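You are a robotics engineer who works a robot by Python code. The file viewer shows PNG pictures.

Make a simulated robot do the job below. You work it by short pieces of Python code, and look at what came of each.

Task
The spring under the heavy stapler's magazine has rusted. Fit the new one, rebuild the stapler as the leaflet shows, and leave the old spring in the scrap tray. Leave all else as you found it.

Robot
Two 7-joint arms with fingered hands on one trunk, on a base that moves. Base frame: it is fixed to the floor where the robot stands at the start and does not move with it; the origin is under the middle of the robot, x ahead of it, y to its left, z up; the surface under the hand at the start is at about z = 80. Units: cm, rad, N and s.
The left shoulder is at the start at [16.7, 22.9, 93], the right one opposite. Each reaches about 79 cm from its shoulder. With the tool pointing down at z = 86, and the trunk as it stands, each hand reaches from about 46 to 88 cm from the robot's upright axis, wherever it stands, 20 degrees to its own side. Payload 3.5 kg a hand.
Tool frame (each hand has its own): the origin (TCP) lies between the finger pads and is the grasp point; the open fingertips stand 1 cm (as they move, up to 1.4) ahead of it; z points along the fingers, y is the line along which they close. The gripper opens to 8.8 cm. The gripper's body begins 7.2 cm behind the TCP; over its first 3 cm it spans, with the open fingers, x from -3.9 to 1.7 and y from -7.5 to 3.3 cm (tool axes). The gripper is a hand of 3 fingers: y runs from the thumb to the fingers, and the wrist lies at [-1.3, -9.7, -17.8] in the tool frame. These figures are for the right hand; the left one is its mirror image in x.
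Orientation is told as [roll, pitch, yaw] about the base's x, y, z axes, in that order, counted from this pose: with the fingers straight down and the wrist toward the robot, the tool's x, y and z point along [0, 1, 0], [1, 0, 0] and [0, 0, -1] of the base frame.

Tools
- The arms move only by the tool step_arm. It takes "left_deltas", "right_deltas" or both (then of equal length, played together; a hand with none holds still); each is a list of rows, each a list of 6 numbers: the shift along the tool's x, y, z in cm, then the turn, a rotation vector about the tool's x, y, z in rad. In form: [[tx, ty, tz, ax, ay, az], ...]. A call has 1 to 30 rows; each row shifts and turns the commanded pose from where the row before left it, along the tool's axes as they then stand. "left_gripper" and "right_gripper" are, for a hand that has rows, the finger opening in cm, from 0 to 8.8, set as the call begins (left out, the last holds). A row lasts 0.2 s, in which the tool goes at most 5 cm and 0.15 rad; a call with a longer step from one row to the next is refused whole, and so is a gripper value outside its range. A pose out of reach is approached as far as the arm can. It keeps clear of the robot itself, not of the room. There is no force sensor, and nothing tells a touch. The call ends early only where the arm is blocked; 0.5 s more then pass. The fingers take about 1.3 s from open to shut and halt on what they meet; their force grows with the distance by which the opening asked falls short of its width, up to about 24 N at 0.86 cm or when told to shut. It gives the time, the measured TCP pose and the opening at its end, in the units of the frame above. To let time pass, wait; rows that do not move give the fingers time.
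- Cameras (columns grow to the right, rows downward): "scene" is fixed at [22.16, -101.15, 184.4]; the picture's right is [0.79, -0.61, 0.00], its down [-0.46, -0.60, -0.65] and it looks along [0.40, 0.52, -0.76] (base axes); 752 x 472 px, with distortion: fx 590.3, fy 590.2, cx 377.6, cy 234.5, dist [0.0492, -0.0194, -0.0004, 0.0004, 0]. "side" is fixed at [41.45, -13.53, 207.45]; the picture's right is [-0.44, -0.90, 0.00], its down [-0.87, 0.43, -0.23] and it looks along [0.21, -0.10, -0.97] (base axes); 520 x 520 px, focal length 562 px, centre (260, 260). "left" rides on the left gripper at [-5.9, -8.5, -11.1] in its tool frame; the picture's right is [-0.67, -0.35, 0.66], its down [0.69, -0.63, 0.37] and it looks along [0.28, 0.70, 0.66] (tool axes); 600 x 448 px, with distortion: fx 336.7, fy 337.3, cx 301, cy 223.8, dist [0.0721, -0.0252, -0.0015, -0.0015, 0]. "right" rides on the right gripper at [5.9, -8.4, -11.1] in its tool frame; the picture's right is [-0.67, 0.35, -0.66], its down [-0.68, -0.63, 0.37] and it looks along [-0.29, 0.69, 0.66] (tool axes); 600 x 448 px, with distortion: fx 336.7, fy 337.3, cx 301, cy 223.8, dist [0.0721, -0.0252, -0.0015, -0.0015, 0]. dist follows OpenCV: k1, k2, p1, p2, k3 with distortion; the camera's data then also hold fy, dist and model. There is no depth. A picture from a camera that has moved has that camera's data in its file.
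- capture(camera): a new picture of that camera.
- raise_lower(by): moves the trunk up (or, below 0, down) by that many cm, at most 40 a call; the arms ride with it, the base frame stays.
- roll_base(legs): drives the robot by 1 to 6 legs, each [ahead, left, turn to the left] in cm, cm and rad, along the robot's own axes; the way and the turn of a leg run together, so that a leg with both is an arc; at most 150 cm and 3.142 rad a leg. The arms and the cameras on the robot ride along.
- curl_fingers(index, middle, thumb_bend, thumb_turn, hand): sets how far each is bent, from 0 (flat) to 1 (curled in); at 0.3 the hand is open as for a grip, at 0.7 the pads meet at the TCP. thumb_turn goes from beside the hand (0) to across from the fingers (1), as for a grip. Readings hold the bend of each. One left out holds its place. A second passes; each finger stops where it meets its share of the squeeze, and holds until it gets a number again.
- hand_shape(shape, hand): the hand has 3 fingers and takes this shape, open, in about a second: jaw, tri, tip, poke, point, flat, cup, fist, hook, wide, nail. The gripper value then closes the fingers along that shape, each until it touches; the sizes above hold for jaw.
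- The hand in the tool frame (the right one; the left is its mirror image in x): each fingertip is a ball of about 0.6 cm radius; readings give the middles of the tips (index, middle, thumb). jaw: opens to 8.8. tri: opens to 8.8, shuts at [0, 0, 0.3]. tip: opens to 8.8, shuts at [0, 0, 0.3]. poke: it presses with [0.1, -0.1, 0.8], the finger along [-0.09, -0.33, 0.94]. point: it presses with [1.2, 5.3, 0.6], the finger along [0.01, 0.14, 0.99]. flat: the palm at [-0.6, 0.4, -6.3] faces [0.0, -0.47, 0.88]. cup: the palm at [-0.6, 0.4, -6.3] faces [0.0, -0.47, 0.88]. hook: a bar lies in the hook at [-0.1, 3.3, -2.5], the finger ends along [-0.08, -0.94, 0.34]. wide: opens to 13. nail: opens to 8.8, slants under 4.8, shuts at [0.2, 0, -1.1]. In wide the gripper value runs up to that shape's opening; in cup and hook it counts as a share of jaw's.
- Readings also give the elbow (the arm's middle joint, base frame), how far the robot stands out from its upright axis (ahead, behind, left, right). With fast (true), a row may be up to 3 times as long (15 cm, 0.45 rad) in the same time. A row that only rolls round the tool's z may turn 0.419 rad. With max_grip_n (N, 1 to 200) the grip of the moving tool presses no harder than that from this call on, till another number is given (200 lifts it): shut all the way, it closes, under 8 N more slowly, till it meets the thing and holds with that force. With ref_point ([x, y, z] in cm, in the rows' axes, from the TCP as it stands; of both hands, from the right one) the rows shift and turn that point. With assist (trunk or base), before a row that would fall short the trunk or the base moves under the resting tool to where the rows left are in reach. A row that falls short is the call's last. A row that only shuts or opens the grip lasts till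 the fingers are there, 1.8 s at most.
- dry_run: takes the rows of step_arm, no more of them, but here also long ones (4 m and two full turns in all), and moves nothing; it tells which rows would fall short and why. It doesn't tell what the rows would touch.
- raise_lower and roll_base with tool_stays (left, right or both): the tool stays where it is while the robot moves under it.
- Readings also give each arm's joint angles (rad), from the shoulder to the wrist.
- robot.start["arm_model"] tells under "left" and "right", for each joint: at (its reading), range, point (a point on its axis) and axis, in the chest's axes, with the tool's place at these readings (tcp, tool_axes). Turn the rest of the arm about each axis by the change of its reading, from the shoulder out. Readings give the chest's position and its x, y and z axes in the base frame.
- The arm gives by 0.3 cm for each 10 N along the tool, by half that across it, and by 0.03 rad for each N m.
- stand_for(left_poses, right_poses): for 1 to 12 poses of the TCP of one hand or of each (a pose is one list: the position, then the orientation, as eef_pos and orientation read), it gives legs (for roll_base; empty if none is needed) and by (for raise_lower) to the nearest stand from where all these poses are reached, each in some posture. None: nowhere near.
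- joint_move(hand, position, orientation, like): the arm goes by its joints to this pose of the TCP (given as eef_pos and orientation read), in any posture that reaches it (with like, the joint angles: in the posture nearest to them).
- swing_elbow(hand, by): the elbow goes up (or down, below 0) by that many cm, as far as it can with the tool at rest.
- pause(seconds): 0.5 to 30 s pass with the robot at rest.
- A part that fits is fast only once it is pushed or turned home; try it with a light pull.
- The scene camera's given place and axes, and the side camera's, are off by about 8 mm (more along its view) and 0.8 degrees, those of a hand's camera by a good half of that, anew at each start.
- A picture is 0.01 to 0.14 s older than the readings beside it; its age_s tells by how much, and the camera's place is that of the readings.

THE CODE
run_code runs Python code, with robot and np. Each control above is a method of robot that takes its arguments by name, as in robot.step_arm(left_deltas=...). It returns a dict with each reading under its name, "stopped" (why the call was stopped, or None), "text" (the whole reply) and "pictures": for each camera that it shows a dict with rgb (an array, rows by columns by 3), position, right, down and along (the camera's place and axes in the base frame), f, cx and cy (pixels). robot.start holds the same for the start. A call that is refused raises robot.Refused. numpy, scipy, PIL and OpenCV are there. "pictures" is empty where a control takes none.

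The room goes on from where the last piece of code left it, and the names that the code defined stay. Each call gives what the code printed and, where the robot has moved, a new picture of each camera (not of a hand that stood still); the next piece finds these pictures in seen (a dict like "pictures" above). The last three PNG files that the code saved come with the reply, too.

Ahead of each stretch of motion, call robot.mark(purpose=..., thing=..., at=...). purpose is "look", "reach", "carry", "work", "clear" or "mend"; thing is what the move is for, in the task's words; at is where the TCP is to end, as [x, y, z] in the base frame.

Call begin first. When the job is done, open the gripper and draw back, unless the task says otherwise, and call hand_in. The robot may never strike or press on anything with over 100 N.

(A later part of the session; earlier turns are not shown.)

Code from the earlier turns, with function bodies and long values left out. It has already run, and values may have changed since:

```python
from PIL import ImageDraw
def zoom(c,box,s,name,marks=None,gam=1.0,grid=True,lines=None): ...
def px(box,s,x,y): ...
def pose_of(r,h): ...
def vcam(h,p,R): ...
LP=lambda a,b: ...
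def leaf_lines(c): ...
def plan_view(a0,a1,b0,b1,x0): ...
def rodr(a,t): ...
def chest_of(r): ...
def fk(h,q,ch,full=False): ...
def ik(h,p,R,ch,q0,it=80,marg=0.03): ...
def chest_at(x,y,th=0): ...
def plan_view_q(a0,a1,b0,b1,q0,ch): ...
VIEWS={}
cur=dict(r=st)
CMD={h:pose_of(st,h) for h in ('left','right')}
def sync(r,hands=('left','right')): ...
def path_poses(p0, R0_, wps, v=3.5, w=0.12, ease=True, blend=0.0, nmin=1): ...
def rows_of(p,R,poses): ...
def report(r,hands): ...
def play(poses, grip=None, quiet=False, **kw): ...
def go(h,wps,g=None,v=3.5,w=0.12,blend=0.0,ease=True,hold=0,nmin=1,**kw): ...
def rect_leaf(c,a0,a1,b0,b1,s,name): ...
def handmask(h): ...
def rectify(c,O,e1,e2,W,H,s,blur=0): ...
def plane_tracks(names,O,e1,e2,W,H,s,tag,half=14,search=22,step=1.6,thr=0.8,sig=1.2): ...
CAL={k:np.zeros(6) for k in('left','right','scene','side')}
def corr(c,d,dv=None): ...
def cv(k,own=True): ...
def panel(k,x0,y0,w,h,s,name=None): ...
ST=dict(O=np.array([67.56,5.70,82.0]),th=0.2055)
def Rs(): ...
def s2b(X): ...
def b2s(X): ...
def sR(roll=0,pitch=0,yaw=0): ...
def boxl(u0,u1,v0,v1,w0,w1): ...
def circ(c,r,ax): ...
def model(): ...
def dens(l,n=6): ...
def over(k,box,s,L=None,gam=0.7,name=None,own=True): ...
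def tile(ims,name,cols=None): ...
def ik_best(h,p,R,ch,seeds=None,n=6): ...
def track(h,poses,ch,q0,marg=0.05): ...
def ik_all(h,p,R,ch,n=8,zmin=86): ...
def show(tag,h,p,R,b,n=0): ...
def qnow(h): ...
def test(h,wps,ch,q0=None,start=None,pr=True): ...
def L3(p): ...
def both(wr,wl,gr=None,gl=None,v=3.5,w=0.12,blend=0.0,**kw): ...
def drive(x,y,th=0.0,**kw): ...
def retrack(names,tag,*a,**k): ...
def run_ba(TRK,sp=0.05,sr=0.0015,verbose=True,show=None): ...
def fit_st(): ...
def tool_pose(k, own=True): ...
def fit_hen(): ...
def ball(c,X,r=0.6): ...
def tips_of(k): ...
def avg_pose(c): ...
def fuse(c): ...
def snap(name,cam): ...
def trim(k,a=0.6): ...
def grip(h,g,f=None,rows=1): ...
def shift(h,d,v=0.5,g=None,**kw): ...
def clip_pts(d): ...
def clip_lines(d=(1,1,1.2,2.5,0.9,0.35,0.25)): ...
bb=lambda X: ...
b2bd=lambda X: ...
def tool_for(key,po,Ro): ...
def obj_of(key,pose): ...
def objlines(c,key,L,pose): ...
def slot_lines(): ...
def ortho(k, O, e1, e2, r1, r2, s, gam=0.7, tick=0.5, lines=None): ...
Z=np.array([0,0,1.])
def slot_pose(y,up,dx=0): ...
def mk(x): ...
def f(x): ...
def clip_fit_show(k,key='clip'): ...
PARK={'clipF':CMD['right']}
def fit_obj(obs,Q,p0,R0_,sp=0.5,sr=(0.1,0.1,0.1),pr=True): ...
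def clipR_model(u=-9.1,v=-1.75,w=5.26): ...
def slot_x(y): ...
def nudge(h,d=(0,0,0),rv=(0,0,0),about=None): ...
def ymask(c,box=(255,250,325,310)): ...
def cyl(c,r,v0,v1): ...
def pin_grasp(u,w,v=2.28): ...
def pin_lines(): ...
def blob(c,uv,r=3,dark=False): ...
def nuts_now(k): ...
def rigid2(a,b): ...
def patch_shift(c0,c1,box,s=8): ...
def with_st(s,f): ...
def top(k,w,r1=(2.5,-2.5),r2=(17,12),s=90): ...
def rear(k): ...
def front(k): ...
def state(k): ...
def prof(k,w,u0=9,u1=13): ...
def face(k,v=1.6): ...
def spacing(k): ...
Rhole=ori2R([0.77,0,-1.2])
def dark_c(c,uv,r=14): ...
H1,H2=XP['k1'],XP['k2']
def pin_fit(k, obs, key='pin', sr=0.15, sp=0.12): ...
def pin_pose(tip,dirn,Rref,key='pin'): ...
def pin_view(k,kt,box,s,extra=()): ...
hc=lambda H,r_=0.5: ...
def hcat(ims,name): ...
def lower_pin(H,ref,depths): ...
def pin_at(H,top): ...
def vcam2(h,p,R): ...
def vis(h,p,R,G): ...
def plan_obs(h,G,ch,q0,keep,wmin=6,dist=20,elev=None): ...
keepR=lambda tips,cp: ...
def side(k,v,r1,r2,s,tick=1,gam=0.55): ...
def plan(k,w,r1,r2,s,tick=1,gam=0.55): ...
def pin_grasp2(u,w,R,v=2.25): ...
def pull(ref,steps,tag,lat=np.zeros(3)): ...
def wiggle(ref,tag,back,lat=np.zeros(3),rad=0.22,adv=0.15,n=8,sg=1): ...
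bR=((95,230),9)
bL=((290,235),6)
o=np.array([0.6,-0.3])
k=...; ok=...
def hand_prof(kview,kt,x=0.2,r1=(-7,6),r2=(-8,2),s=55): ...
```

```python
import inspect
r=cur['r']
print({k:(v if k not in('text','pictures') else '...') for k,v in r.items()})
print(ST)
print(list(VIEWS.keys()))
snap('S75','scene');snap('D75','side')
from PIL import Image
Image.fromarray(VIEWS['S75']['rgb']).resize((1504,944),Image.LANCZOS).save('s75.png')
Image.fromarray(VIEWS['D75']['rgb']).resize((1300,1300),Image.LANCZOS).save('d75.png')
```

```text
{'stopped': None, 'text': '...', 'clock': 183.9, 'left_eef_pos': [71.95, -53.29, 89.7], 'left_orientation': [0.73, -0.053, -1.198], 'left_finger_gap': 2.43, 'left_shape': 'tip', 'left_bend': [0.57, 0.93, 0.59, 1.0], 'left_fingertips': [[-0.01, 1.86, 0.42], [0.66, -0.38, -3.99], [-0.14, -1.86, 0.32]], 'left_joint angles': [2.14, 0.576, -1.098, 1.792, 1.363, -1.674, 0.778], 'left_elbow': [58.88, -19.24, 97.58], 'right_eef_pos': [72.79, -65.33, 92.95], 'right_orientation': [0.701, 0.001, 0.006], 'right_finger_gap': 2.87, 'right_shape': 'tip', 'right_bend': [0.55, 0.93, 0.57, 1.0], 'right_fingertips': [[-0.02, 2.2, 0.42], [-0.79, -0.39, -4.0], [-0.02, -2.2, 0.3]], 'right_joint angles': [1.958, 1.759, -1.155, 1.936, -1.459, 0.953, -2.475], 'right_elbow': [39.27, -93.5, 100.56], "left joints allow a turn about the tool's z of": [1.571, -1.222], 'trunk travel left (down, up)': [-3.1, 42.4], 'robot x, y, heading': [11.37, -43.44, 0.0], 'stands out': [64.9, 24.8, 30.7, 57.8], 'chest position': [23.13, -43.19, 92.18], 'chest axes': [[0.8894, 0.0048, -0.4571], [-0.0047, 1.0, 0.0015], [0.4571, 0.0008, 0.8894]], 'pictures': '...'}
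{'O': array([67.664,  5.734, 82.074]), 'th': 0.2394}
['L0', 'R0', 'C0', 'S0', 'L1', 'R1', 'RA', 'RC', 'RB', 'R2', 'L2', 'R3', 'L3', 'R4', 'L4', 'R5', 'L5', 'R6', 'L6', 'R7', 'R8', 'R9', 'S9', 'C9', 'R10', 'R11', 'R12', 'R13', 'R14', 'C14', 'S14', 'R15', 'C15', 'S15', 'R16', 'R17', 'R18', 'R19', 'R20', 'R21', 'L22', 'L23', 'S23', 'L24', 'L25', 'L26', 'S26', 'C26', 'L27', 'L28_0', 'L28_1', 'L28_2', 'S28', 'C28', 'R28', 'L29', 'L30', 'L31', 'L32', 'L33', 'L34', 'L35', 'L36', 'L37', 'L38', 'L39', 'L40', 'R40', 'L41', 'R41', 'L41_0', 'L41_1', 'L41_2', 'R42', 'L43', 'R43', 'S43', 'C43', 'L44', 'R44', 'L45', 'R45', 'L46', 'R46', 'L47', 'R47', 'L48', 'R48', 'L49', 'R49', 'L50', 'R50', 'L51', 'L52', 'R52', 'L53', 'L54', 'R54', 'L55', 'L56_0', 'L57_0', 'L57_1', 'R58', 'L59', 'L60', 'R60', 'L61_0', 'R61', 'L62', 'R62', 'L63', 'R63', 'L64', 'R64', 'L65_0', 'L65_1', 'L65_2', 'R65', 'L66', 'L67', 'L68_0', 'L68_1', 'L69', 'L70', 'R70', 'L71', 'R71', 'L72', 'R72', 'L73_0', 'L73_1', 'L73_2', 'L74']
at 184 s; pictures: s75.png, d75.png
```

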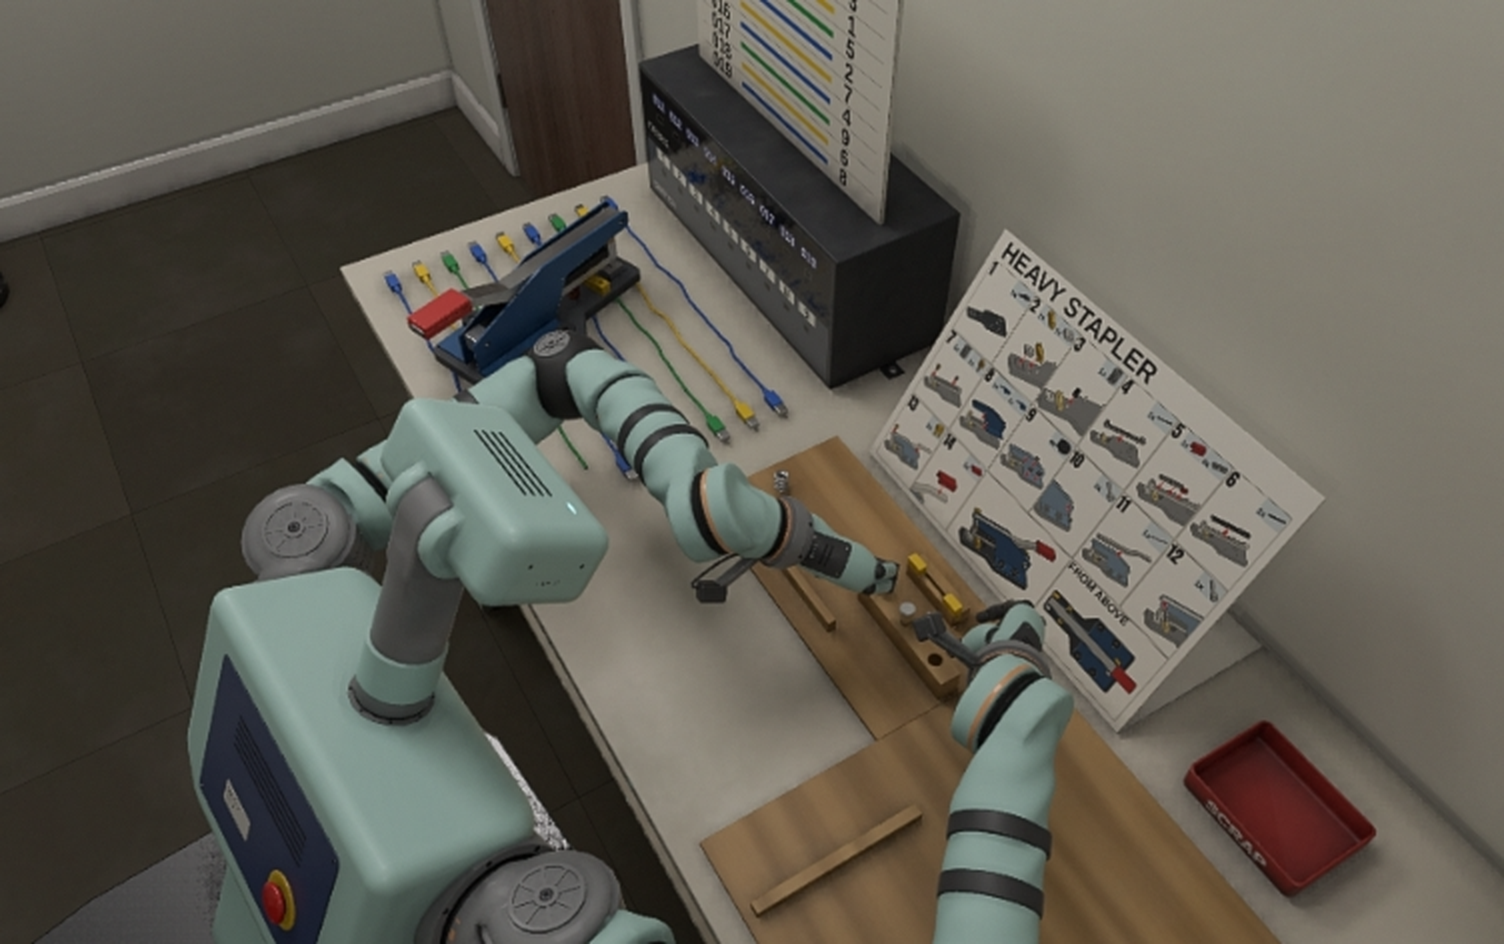

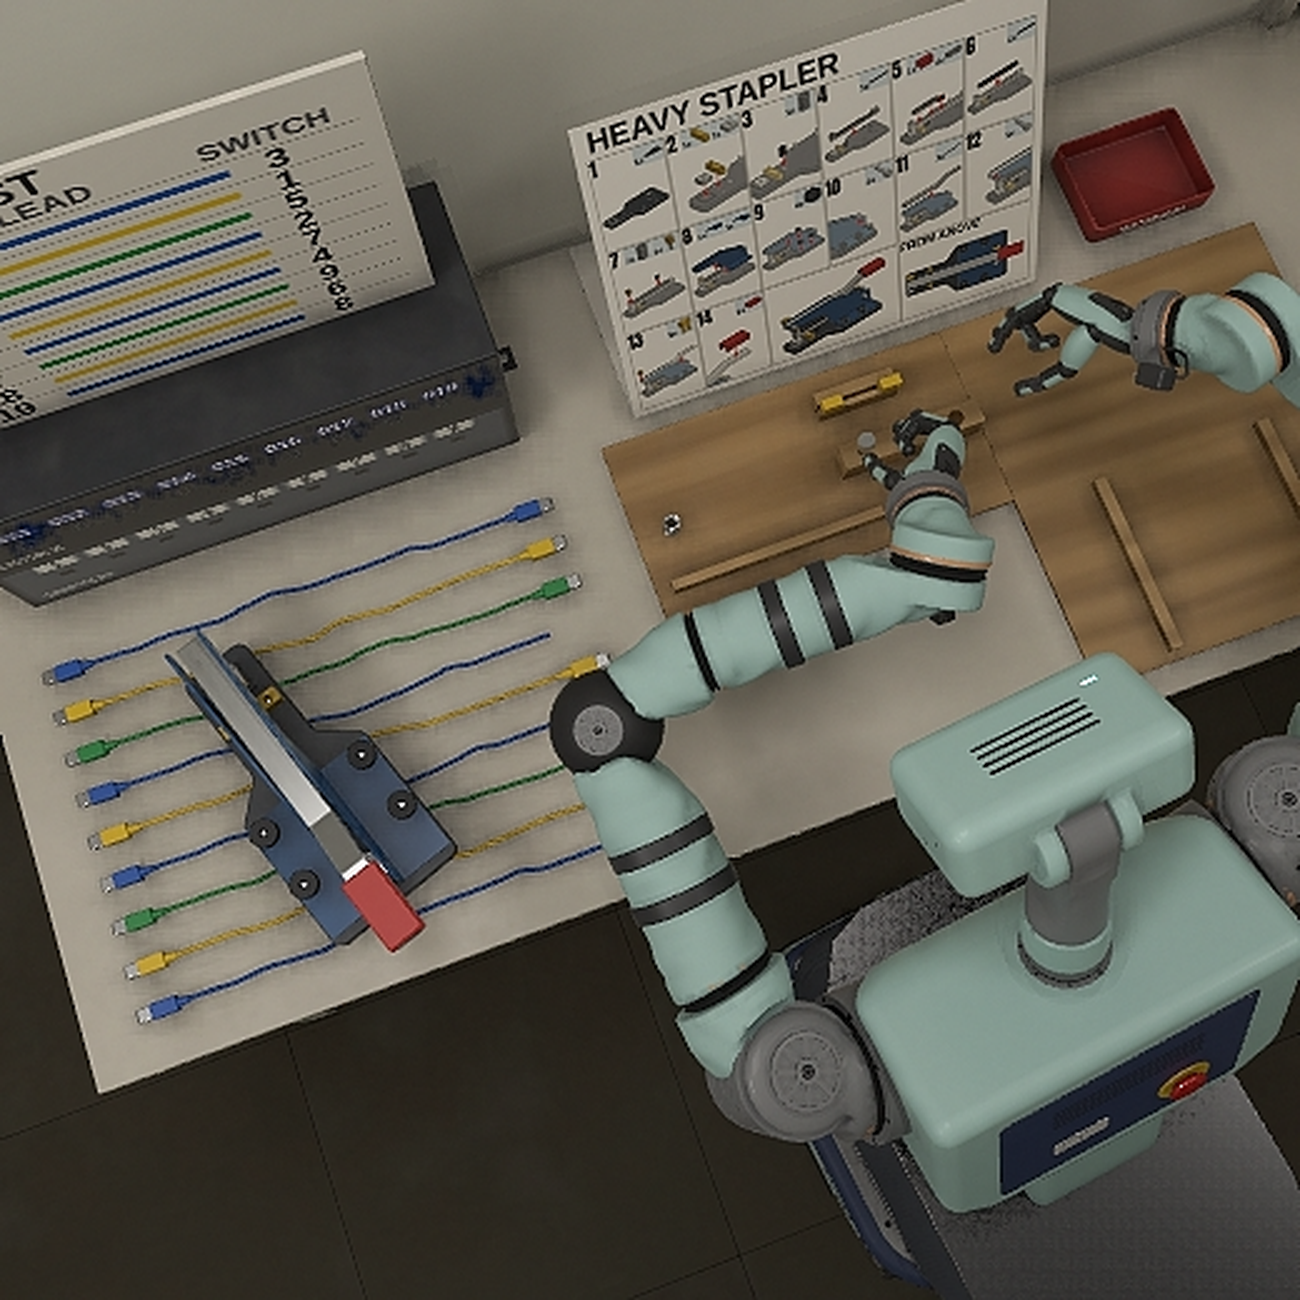

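```python
for k in VIEWS:
    c=VIEWS[k]
    if c['hand'] in('left','right'):
        print(k,b2s(c['position']).round(0),end='; ')
ims=[]
for k in ['R40','R58','R60','R70','R72','L71']:
    im=Image.fromarray((255*(VIEWS[k]['rgb']/255.)**0.6).astype(np.uint8)); ImageDraw.Draw(im).text((5,5),k,fill=(255,255,0)); ims.append(im)
tile(ims,'t.png',3)
```

```text
L0 [-24.  13.  43.]; R0 [-30. -12.  36.]; L1 [-16. -15.  43.]; R1 [-22. -40.  36.]; RA [ -6. -51.  19.]; RC [ -8. -65.  25.]; RB [-14. -74.  20.]; R2 [ 6. -3. 26.]; L2 [ 5. 12. 22.]; R3 [ 6. -2. 21.]; L3 [ 5. 12. 22.]; R4 [ 6. -2. 21.]; L4 [ 5. 12. 22.]; R5 [ 6. -2. 22.]; L5 [ 5. 12. 22.]; R6 [ 6. -2. 24.]; L6 [ 5. 12. 22.]; R7 [ -1. -57.  16.]; R8 [ -1. -57.  16.]; R9 [ -1. -57.  14.]; R10 [ -1. -57.  15.]; R11 [ -1. -57.  14.]; R12 [ -0. -57.  14.]; R13 [ -0. -57.  14.]; R14 [ -2. -57.  17.]; R15 [-18.  -3.  21.]; R16 [-17.  -1.  17.]; R17 [-17.  -1.  19.]; R18 [  2. -52.  16.]; R19 [  2. -52.  15.]; R20 [  2. -52.  14.]; R21 [  0. -52.  17.]; L22 [ 7.  8. 20.]; L23 [ 6.  6. 20.]; L24 [ 6.  7. 20.]; L25 [ 6. 10. 20.]; L26 [ 7. 10. 19.]; L27 [ 7. 10. 20.]; L28_0 [ 7. 10. 20.]; L28_1 [ 7. 10. 20.]; L28_2 [ 7. 11. 20.]; R28 [-10. -32.  23.]; L29 [ 7. 10. 20.]; L30 [ 7. 10. 20.]; L31 [ 7. 10. 20.]; L32 [ 7. 10. 20.]; L33 [ 7. 10. 20.]; L34 [ 7. 10. 20.]; L35 [ 7. 10. 20.]; L36 [ 7. 10. 20.]; L37 [ 6. 11. 20.]; L38 [ 6. 11. 20.]; L39 [ 6. 12. 20.]; L40 [-21. -49.  25.]; R40 [-21. -74.  23.]; L41 [-22. -56.  11.]; R41 [-21. -74.  23.]; L41_0 [-22. -56.  10.]; L41_1 [-22. -56.   9.]; L41_2 [-22. -56.   8.]; R42 [-21. -74.  23.]; L43 [-25. -56.  11.]; R43 [-21. -74.  23.]; L44 [-9.  9. 24.]; R44 [ -8. -15.  18.]; L45 [-8.  9. 20.]; R45 [ -8. -15.  18.]; L46 [-8.  9. 21.]; R46 [ -8. -15.  18.]; L47 [-8.  8. 21.]; R47 [ -8.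 -15.  18.]; L48 [-8.  9. 21.]; R48 [ -8. -15.  18.]; L49 [-8.  9. 20.]; R49 [ -8. -15.  18.]; L50 [-8.  8. 20.]; R50 [ -8. -16.  18.]; L51 [-8.  9. 20.]; L52 [-8.  9. 24.]; R52 [ -8. -15.  18.]; L53 [-13.  12.  23.]; L54 [-13.   8.  18.]; R54 [-21. -14.  18.]; L55 [-13.   6.  17.]; L56_0 [-13.   7.  17.]; L57_0 [-13.   8.  17.]; L57_1 [-13.   9.  17.]; R58 [-21. -14.  18.]; L59 [-13.   7.  17.]; L60 [-13.   7.  17.]; R60 [-21. -14.  18.]; L61_0 [-13.   7.  17.]; R61 [-21. -14.  18.]; L62 [-13.   7.  17.]; R62 [-21. -14.  18.]; L63 [-13.   7.  17.]; R63 [-20. -14.  18.]; L64 [-13.   7.  17.]; R64 [-21. -14.  18.]; L65_0 [-13.   7.  17.]; L65_1 [-13.   8.  17.]; L65_2 [-13.   9.  17.]; R65 [-20. -14.  18.]; L66 [-13.   9.  17.]; L67 [-13.  10.  17.]; L68_0 [-13.  10.  17.]; L68_1 [-13.  10.  17.]; L69 [-12.  11.  17.]; L70 [-20. -46.  25.]; R70 [-21. -71.  23.]; L71 [-21. -51.  11.]; R71 [-21. -71.  23.]; L72 [-21. -51.  11.]; R72 [-21. -71.  23.]; L73_0 [-21. -51.  10.]; L73_1 [-21. -51.   9.]; L73_2 [-21. -51.   8.]; L74 [-23. -51.  11.];
at 184 s; pictures: t.png
```

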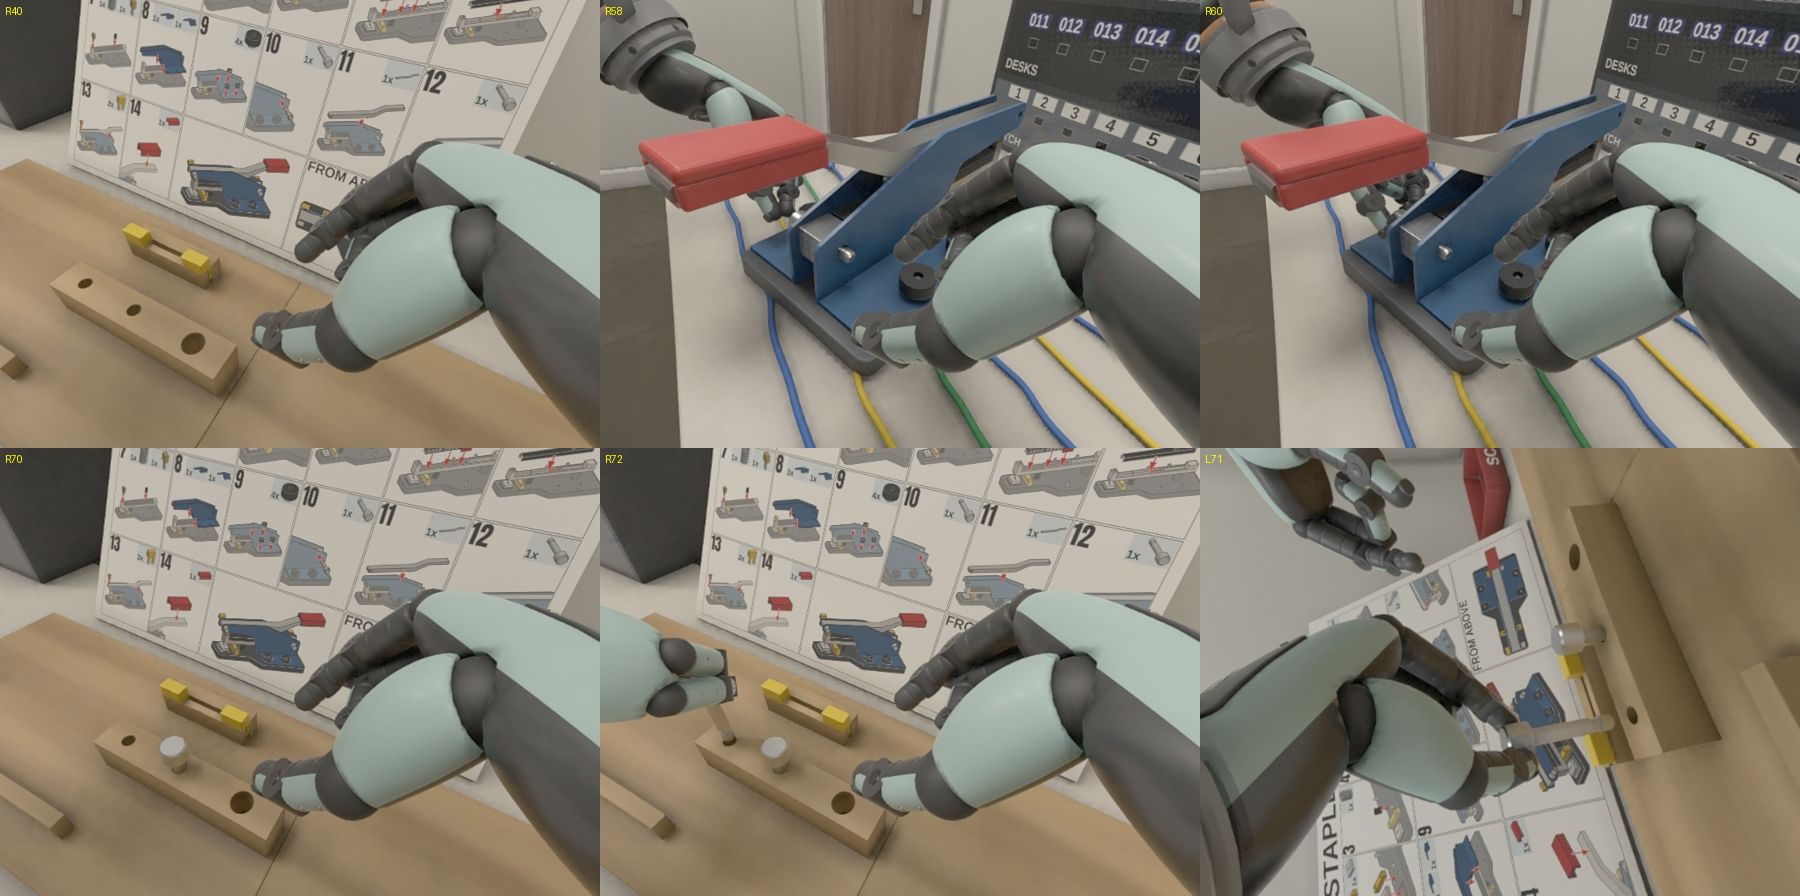

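```python
def gim(k,g=0.55,s=1.0):
    im=Image.fromarray((255*(VIEWS[k]['rgb']/255.)**g).astype(np.uint8)); 
    if s!=1: im=im.resize((int(im.width*s),int(im.height*s)),Image.BICUBIC)
    ImageDraw.Draw(im).text((5,5),k,fill=(255,255,0)); return im
tile([gim(k,s=1.6) for k in ['R44','R52','L26','L39']],'t.png',2)
tile([gim(k,s=1.6) for k in ['R28','RA','R7','L44']],'t2.png',2)
im=panel('RB',0,0,46,33,40); im.save('t3.png'); print(im.size)
```

```text
(1840, 1320)
at 184 s; pictures: t.png, t2.png, t3.png
```

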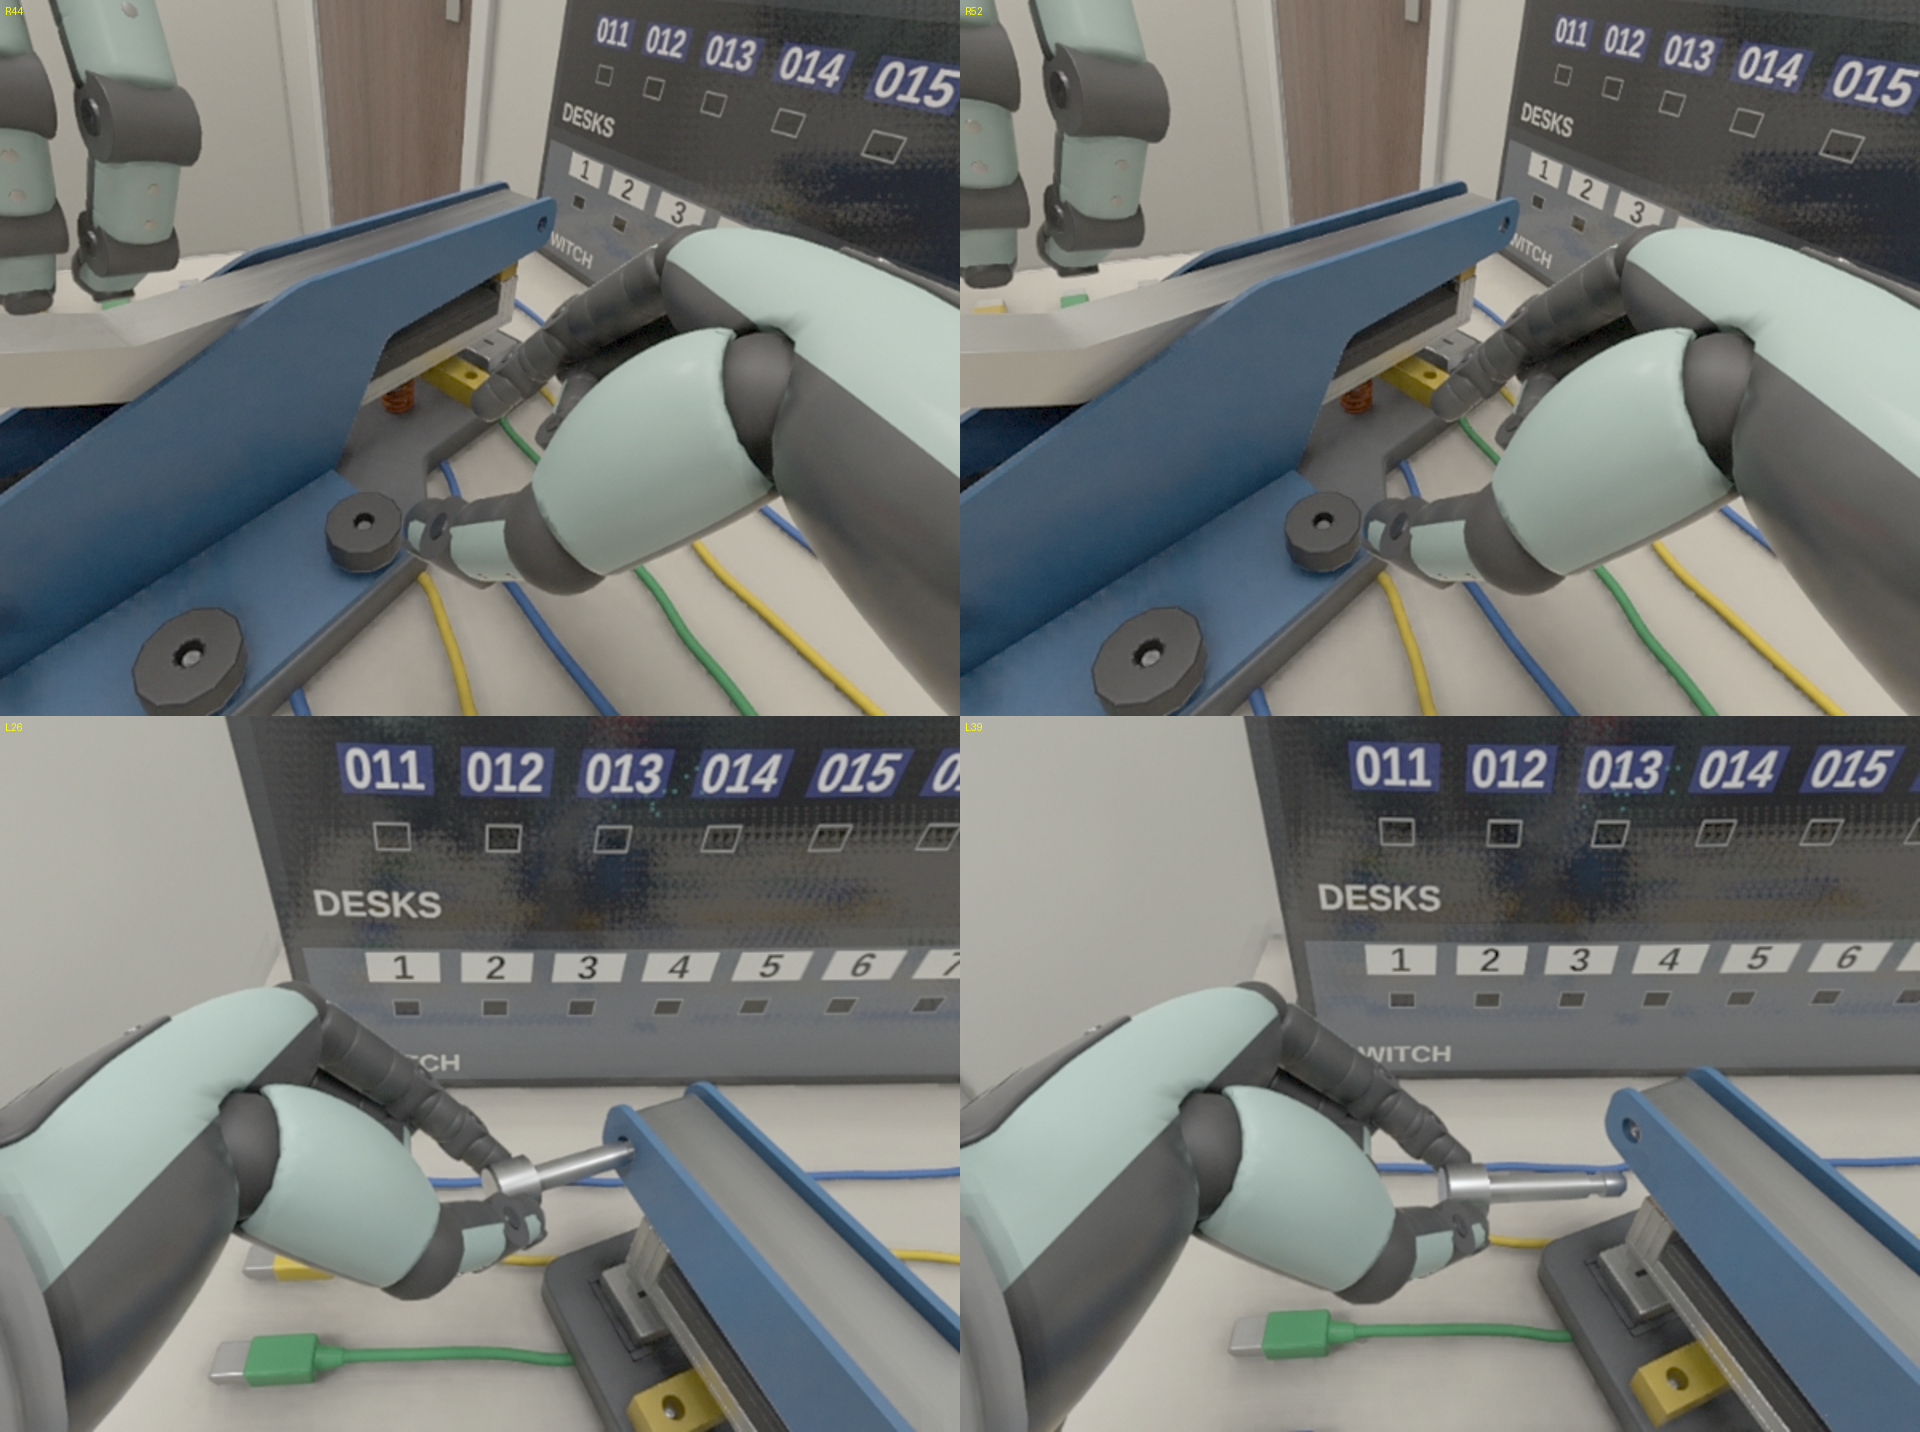

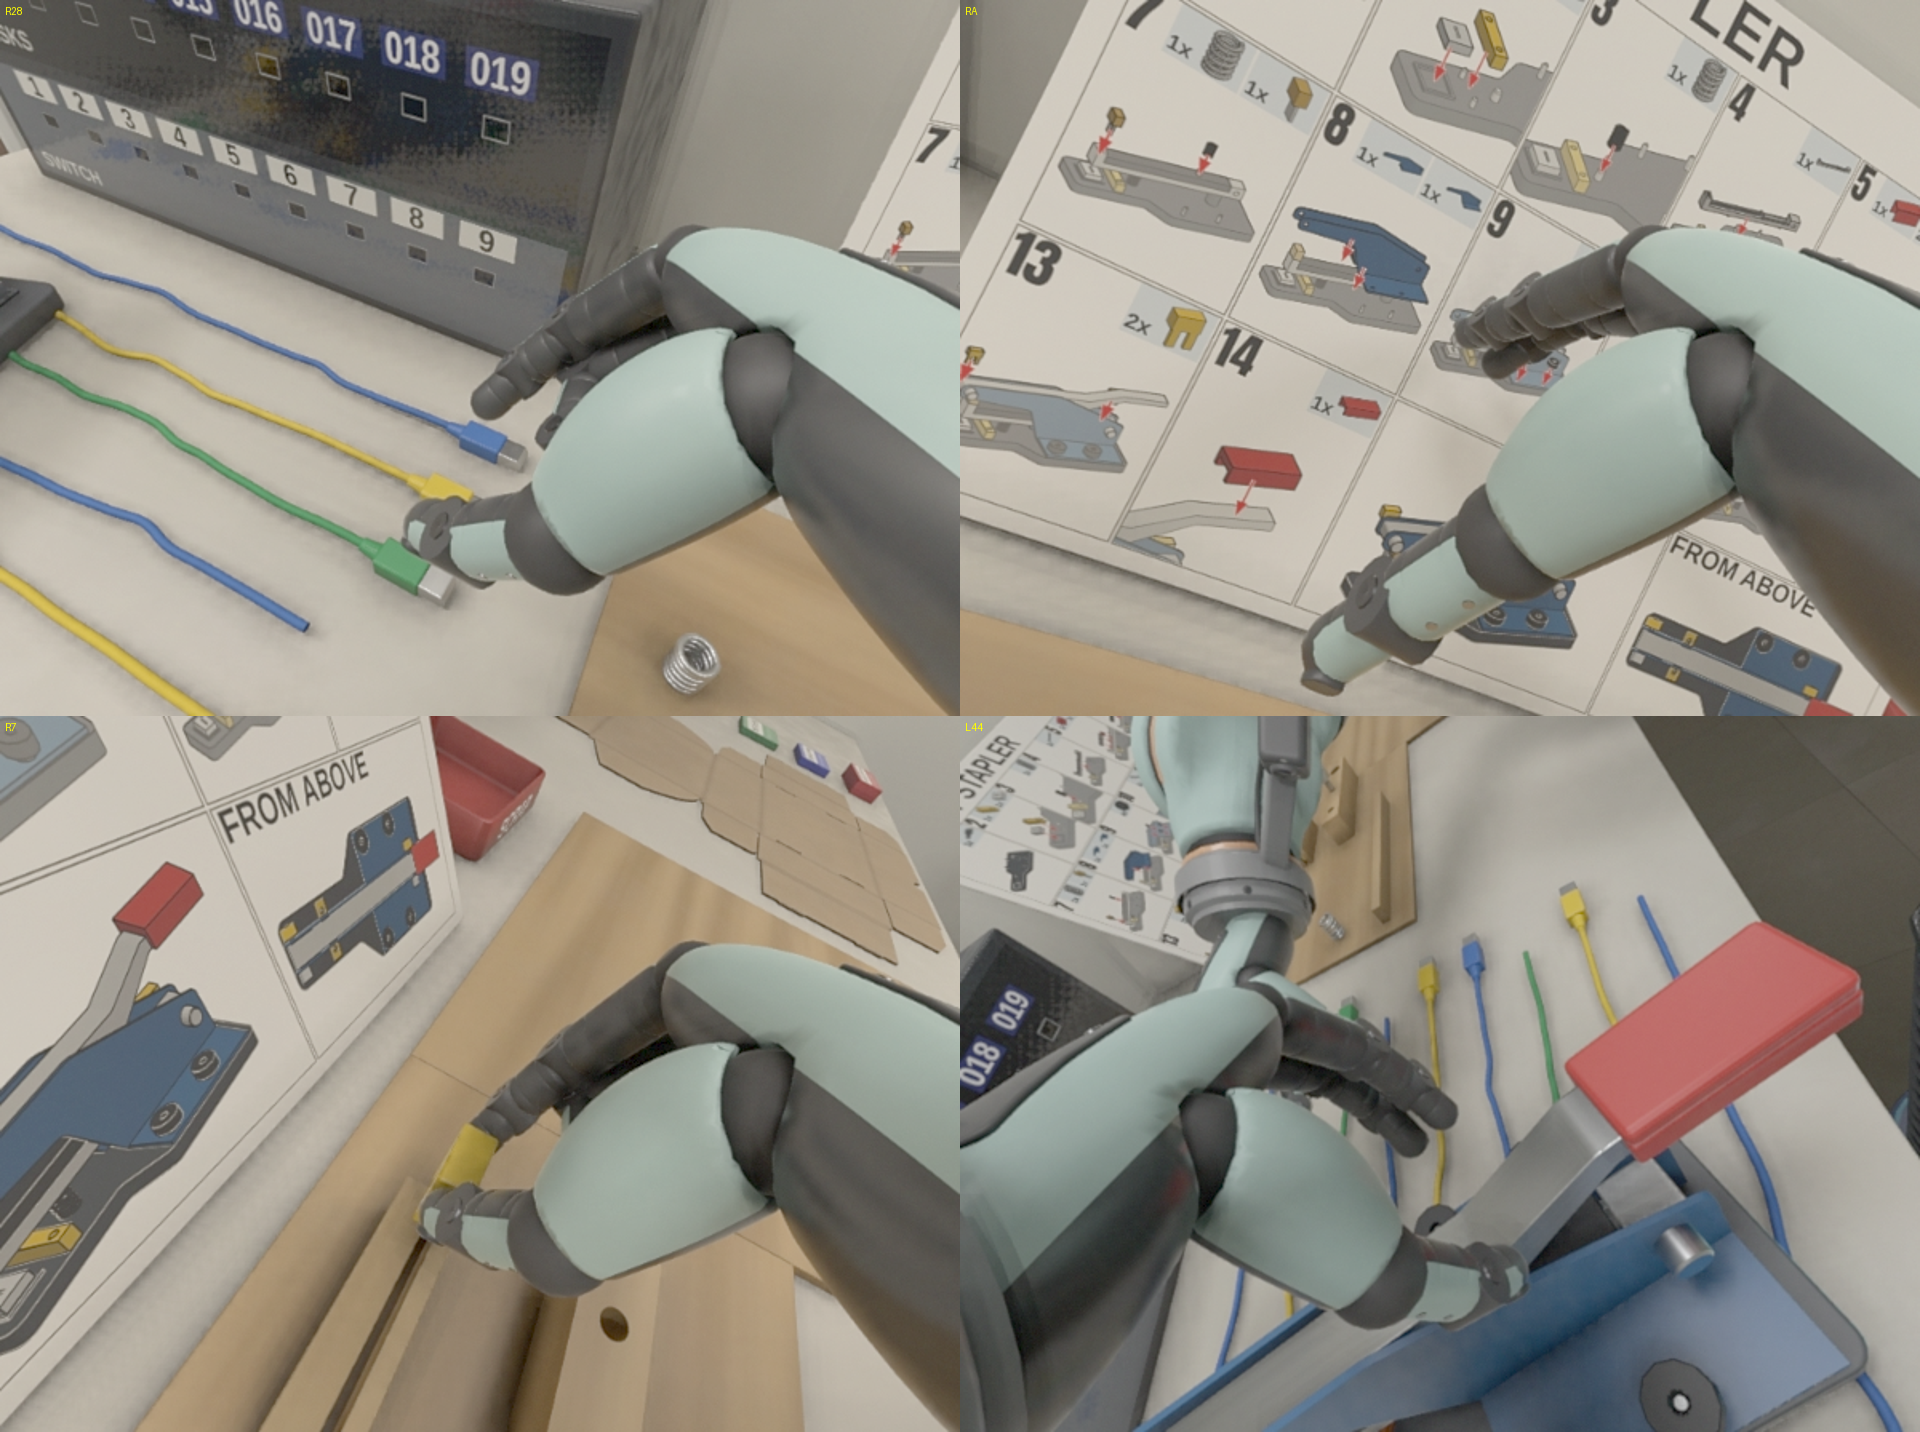

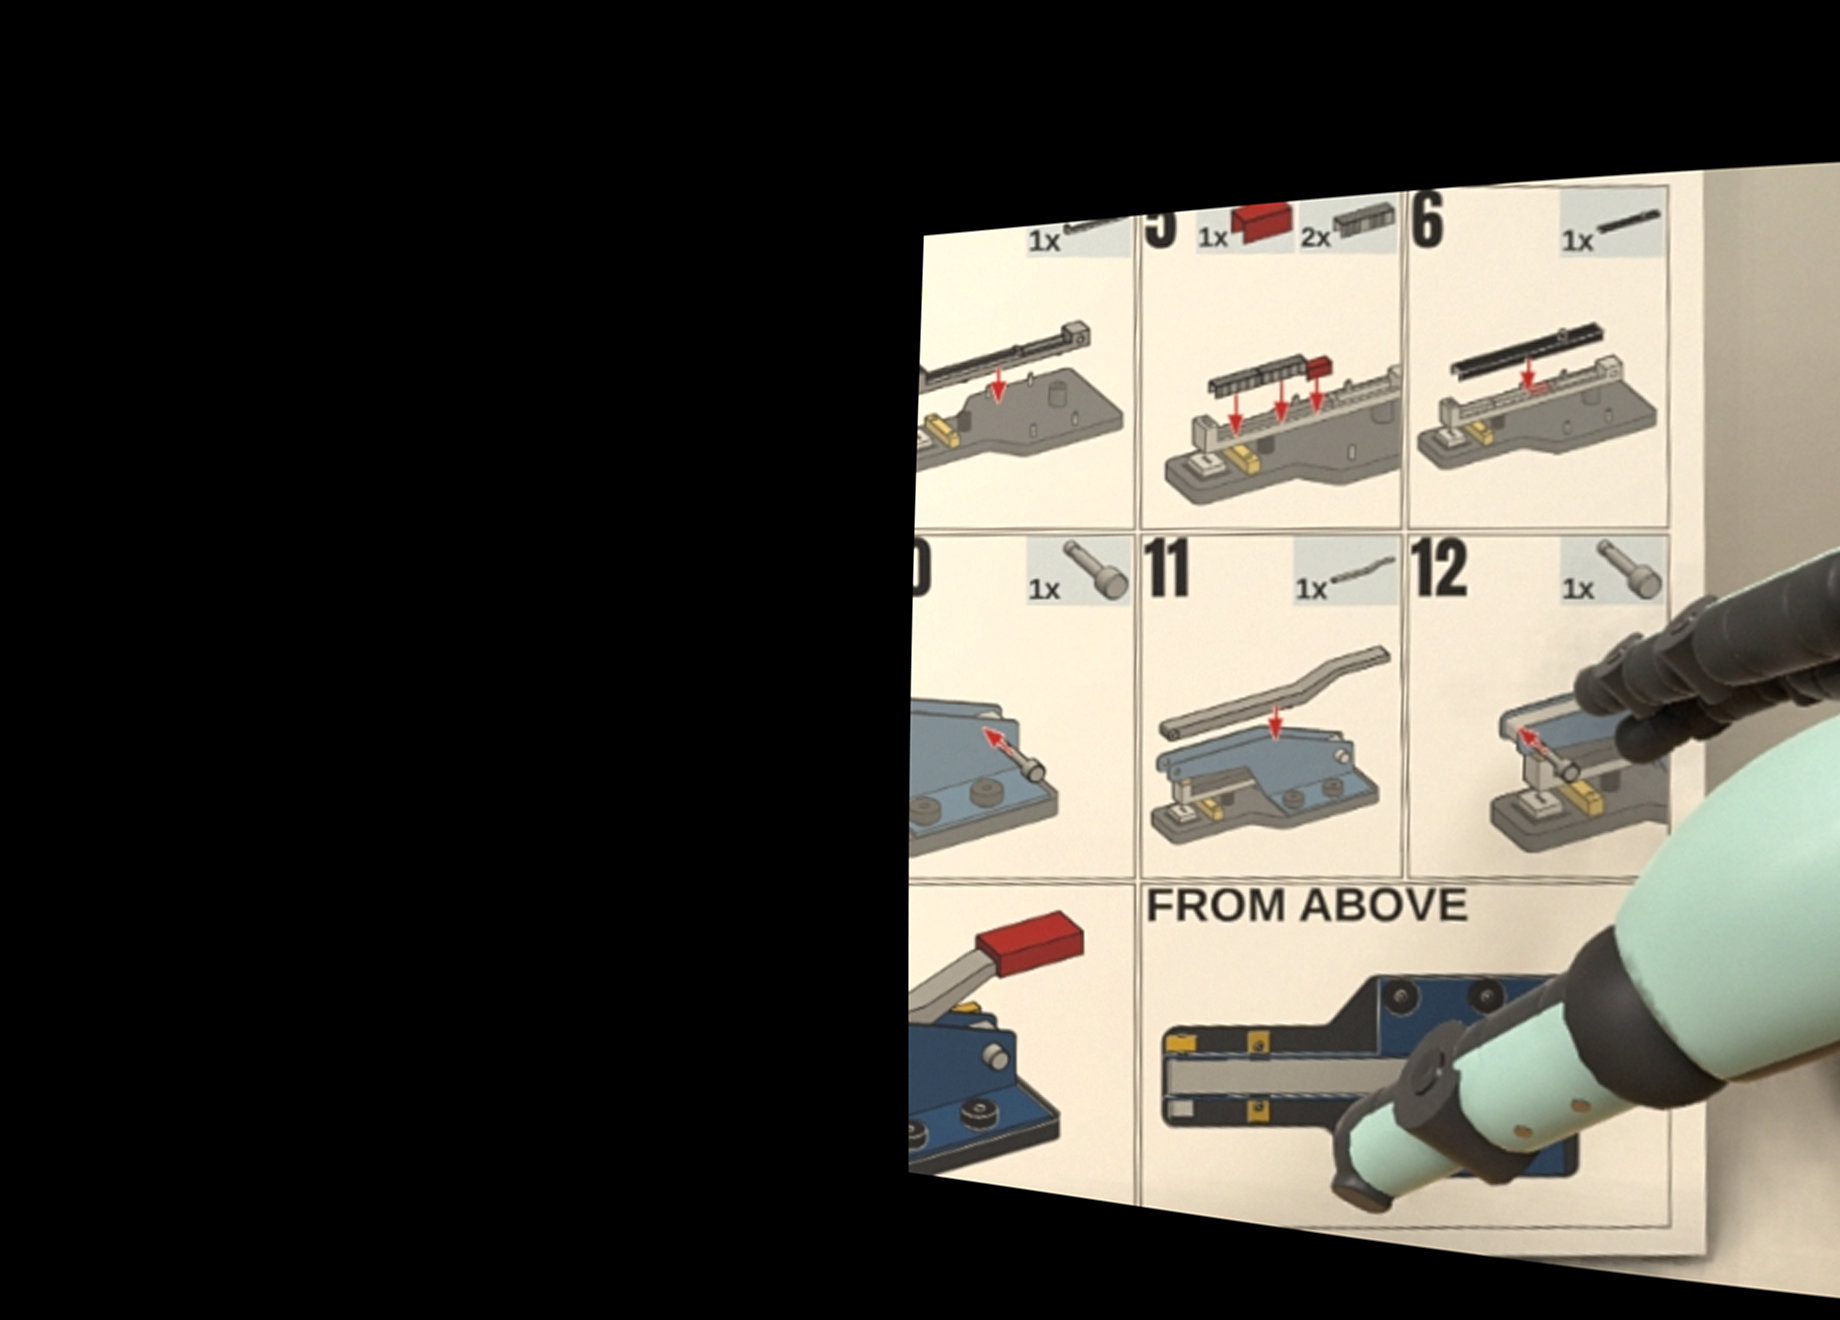

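```python
print(CAL.keys())
a=zoom(cv('D75'),(250,195,290,225),14,None,gam=0.7); b=zoom(cv('S75'),(375,225,410,255),14,None,gam=0.7); c=zoom(cv('R28'),(405,385,460,440),9,None,gam=0.7)
hcat([a,b,c],'t.png')
a=zoom(cv('D75'),(410,35,495,105),9,None,gam=0.7); b=zoom(cv('S75'),(580,350,700,455),7,None,gam=0.7)
hcat([a,b],'t2.png')
ims=[plan(k,w,(6,17),(-5,5),55) for k,w in [('L39',0.9),('L39',1.15),('R52',1.15)]]
hcat(ims,'t3.png')
```

```text
dict_keys(['left', 'right', 'scene', 'side'])
at 184 s; pictures: t.png, t2.png, t3.png
```

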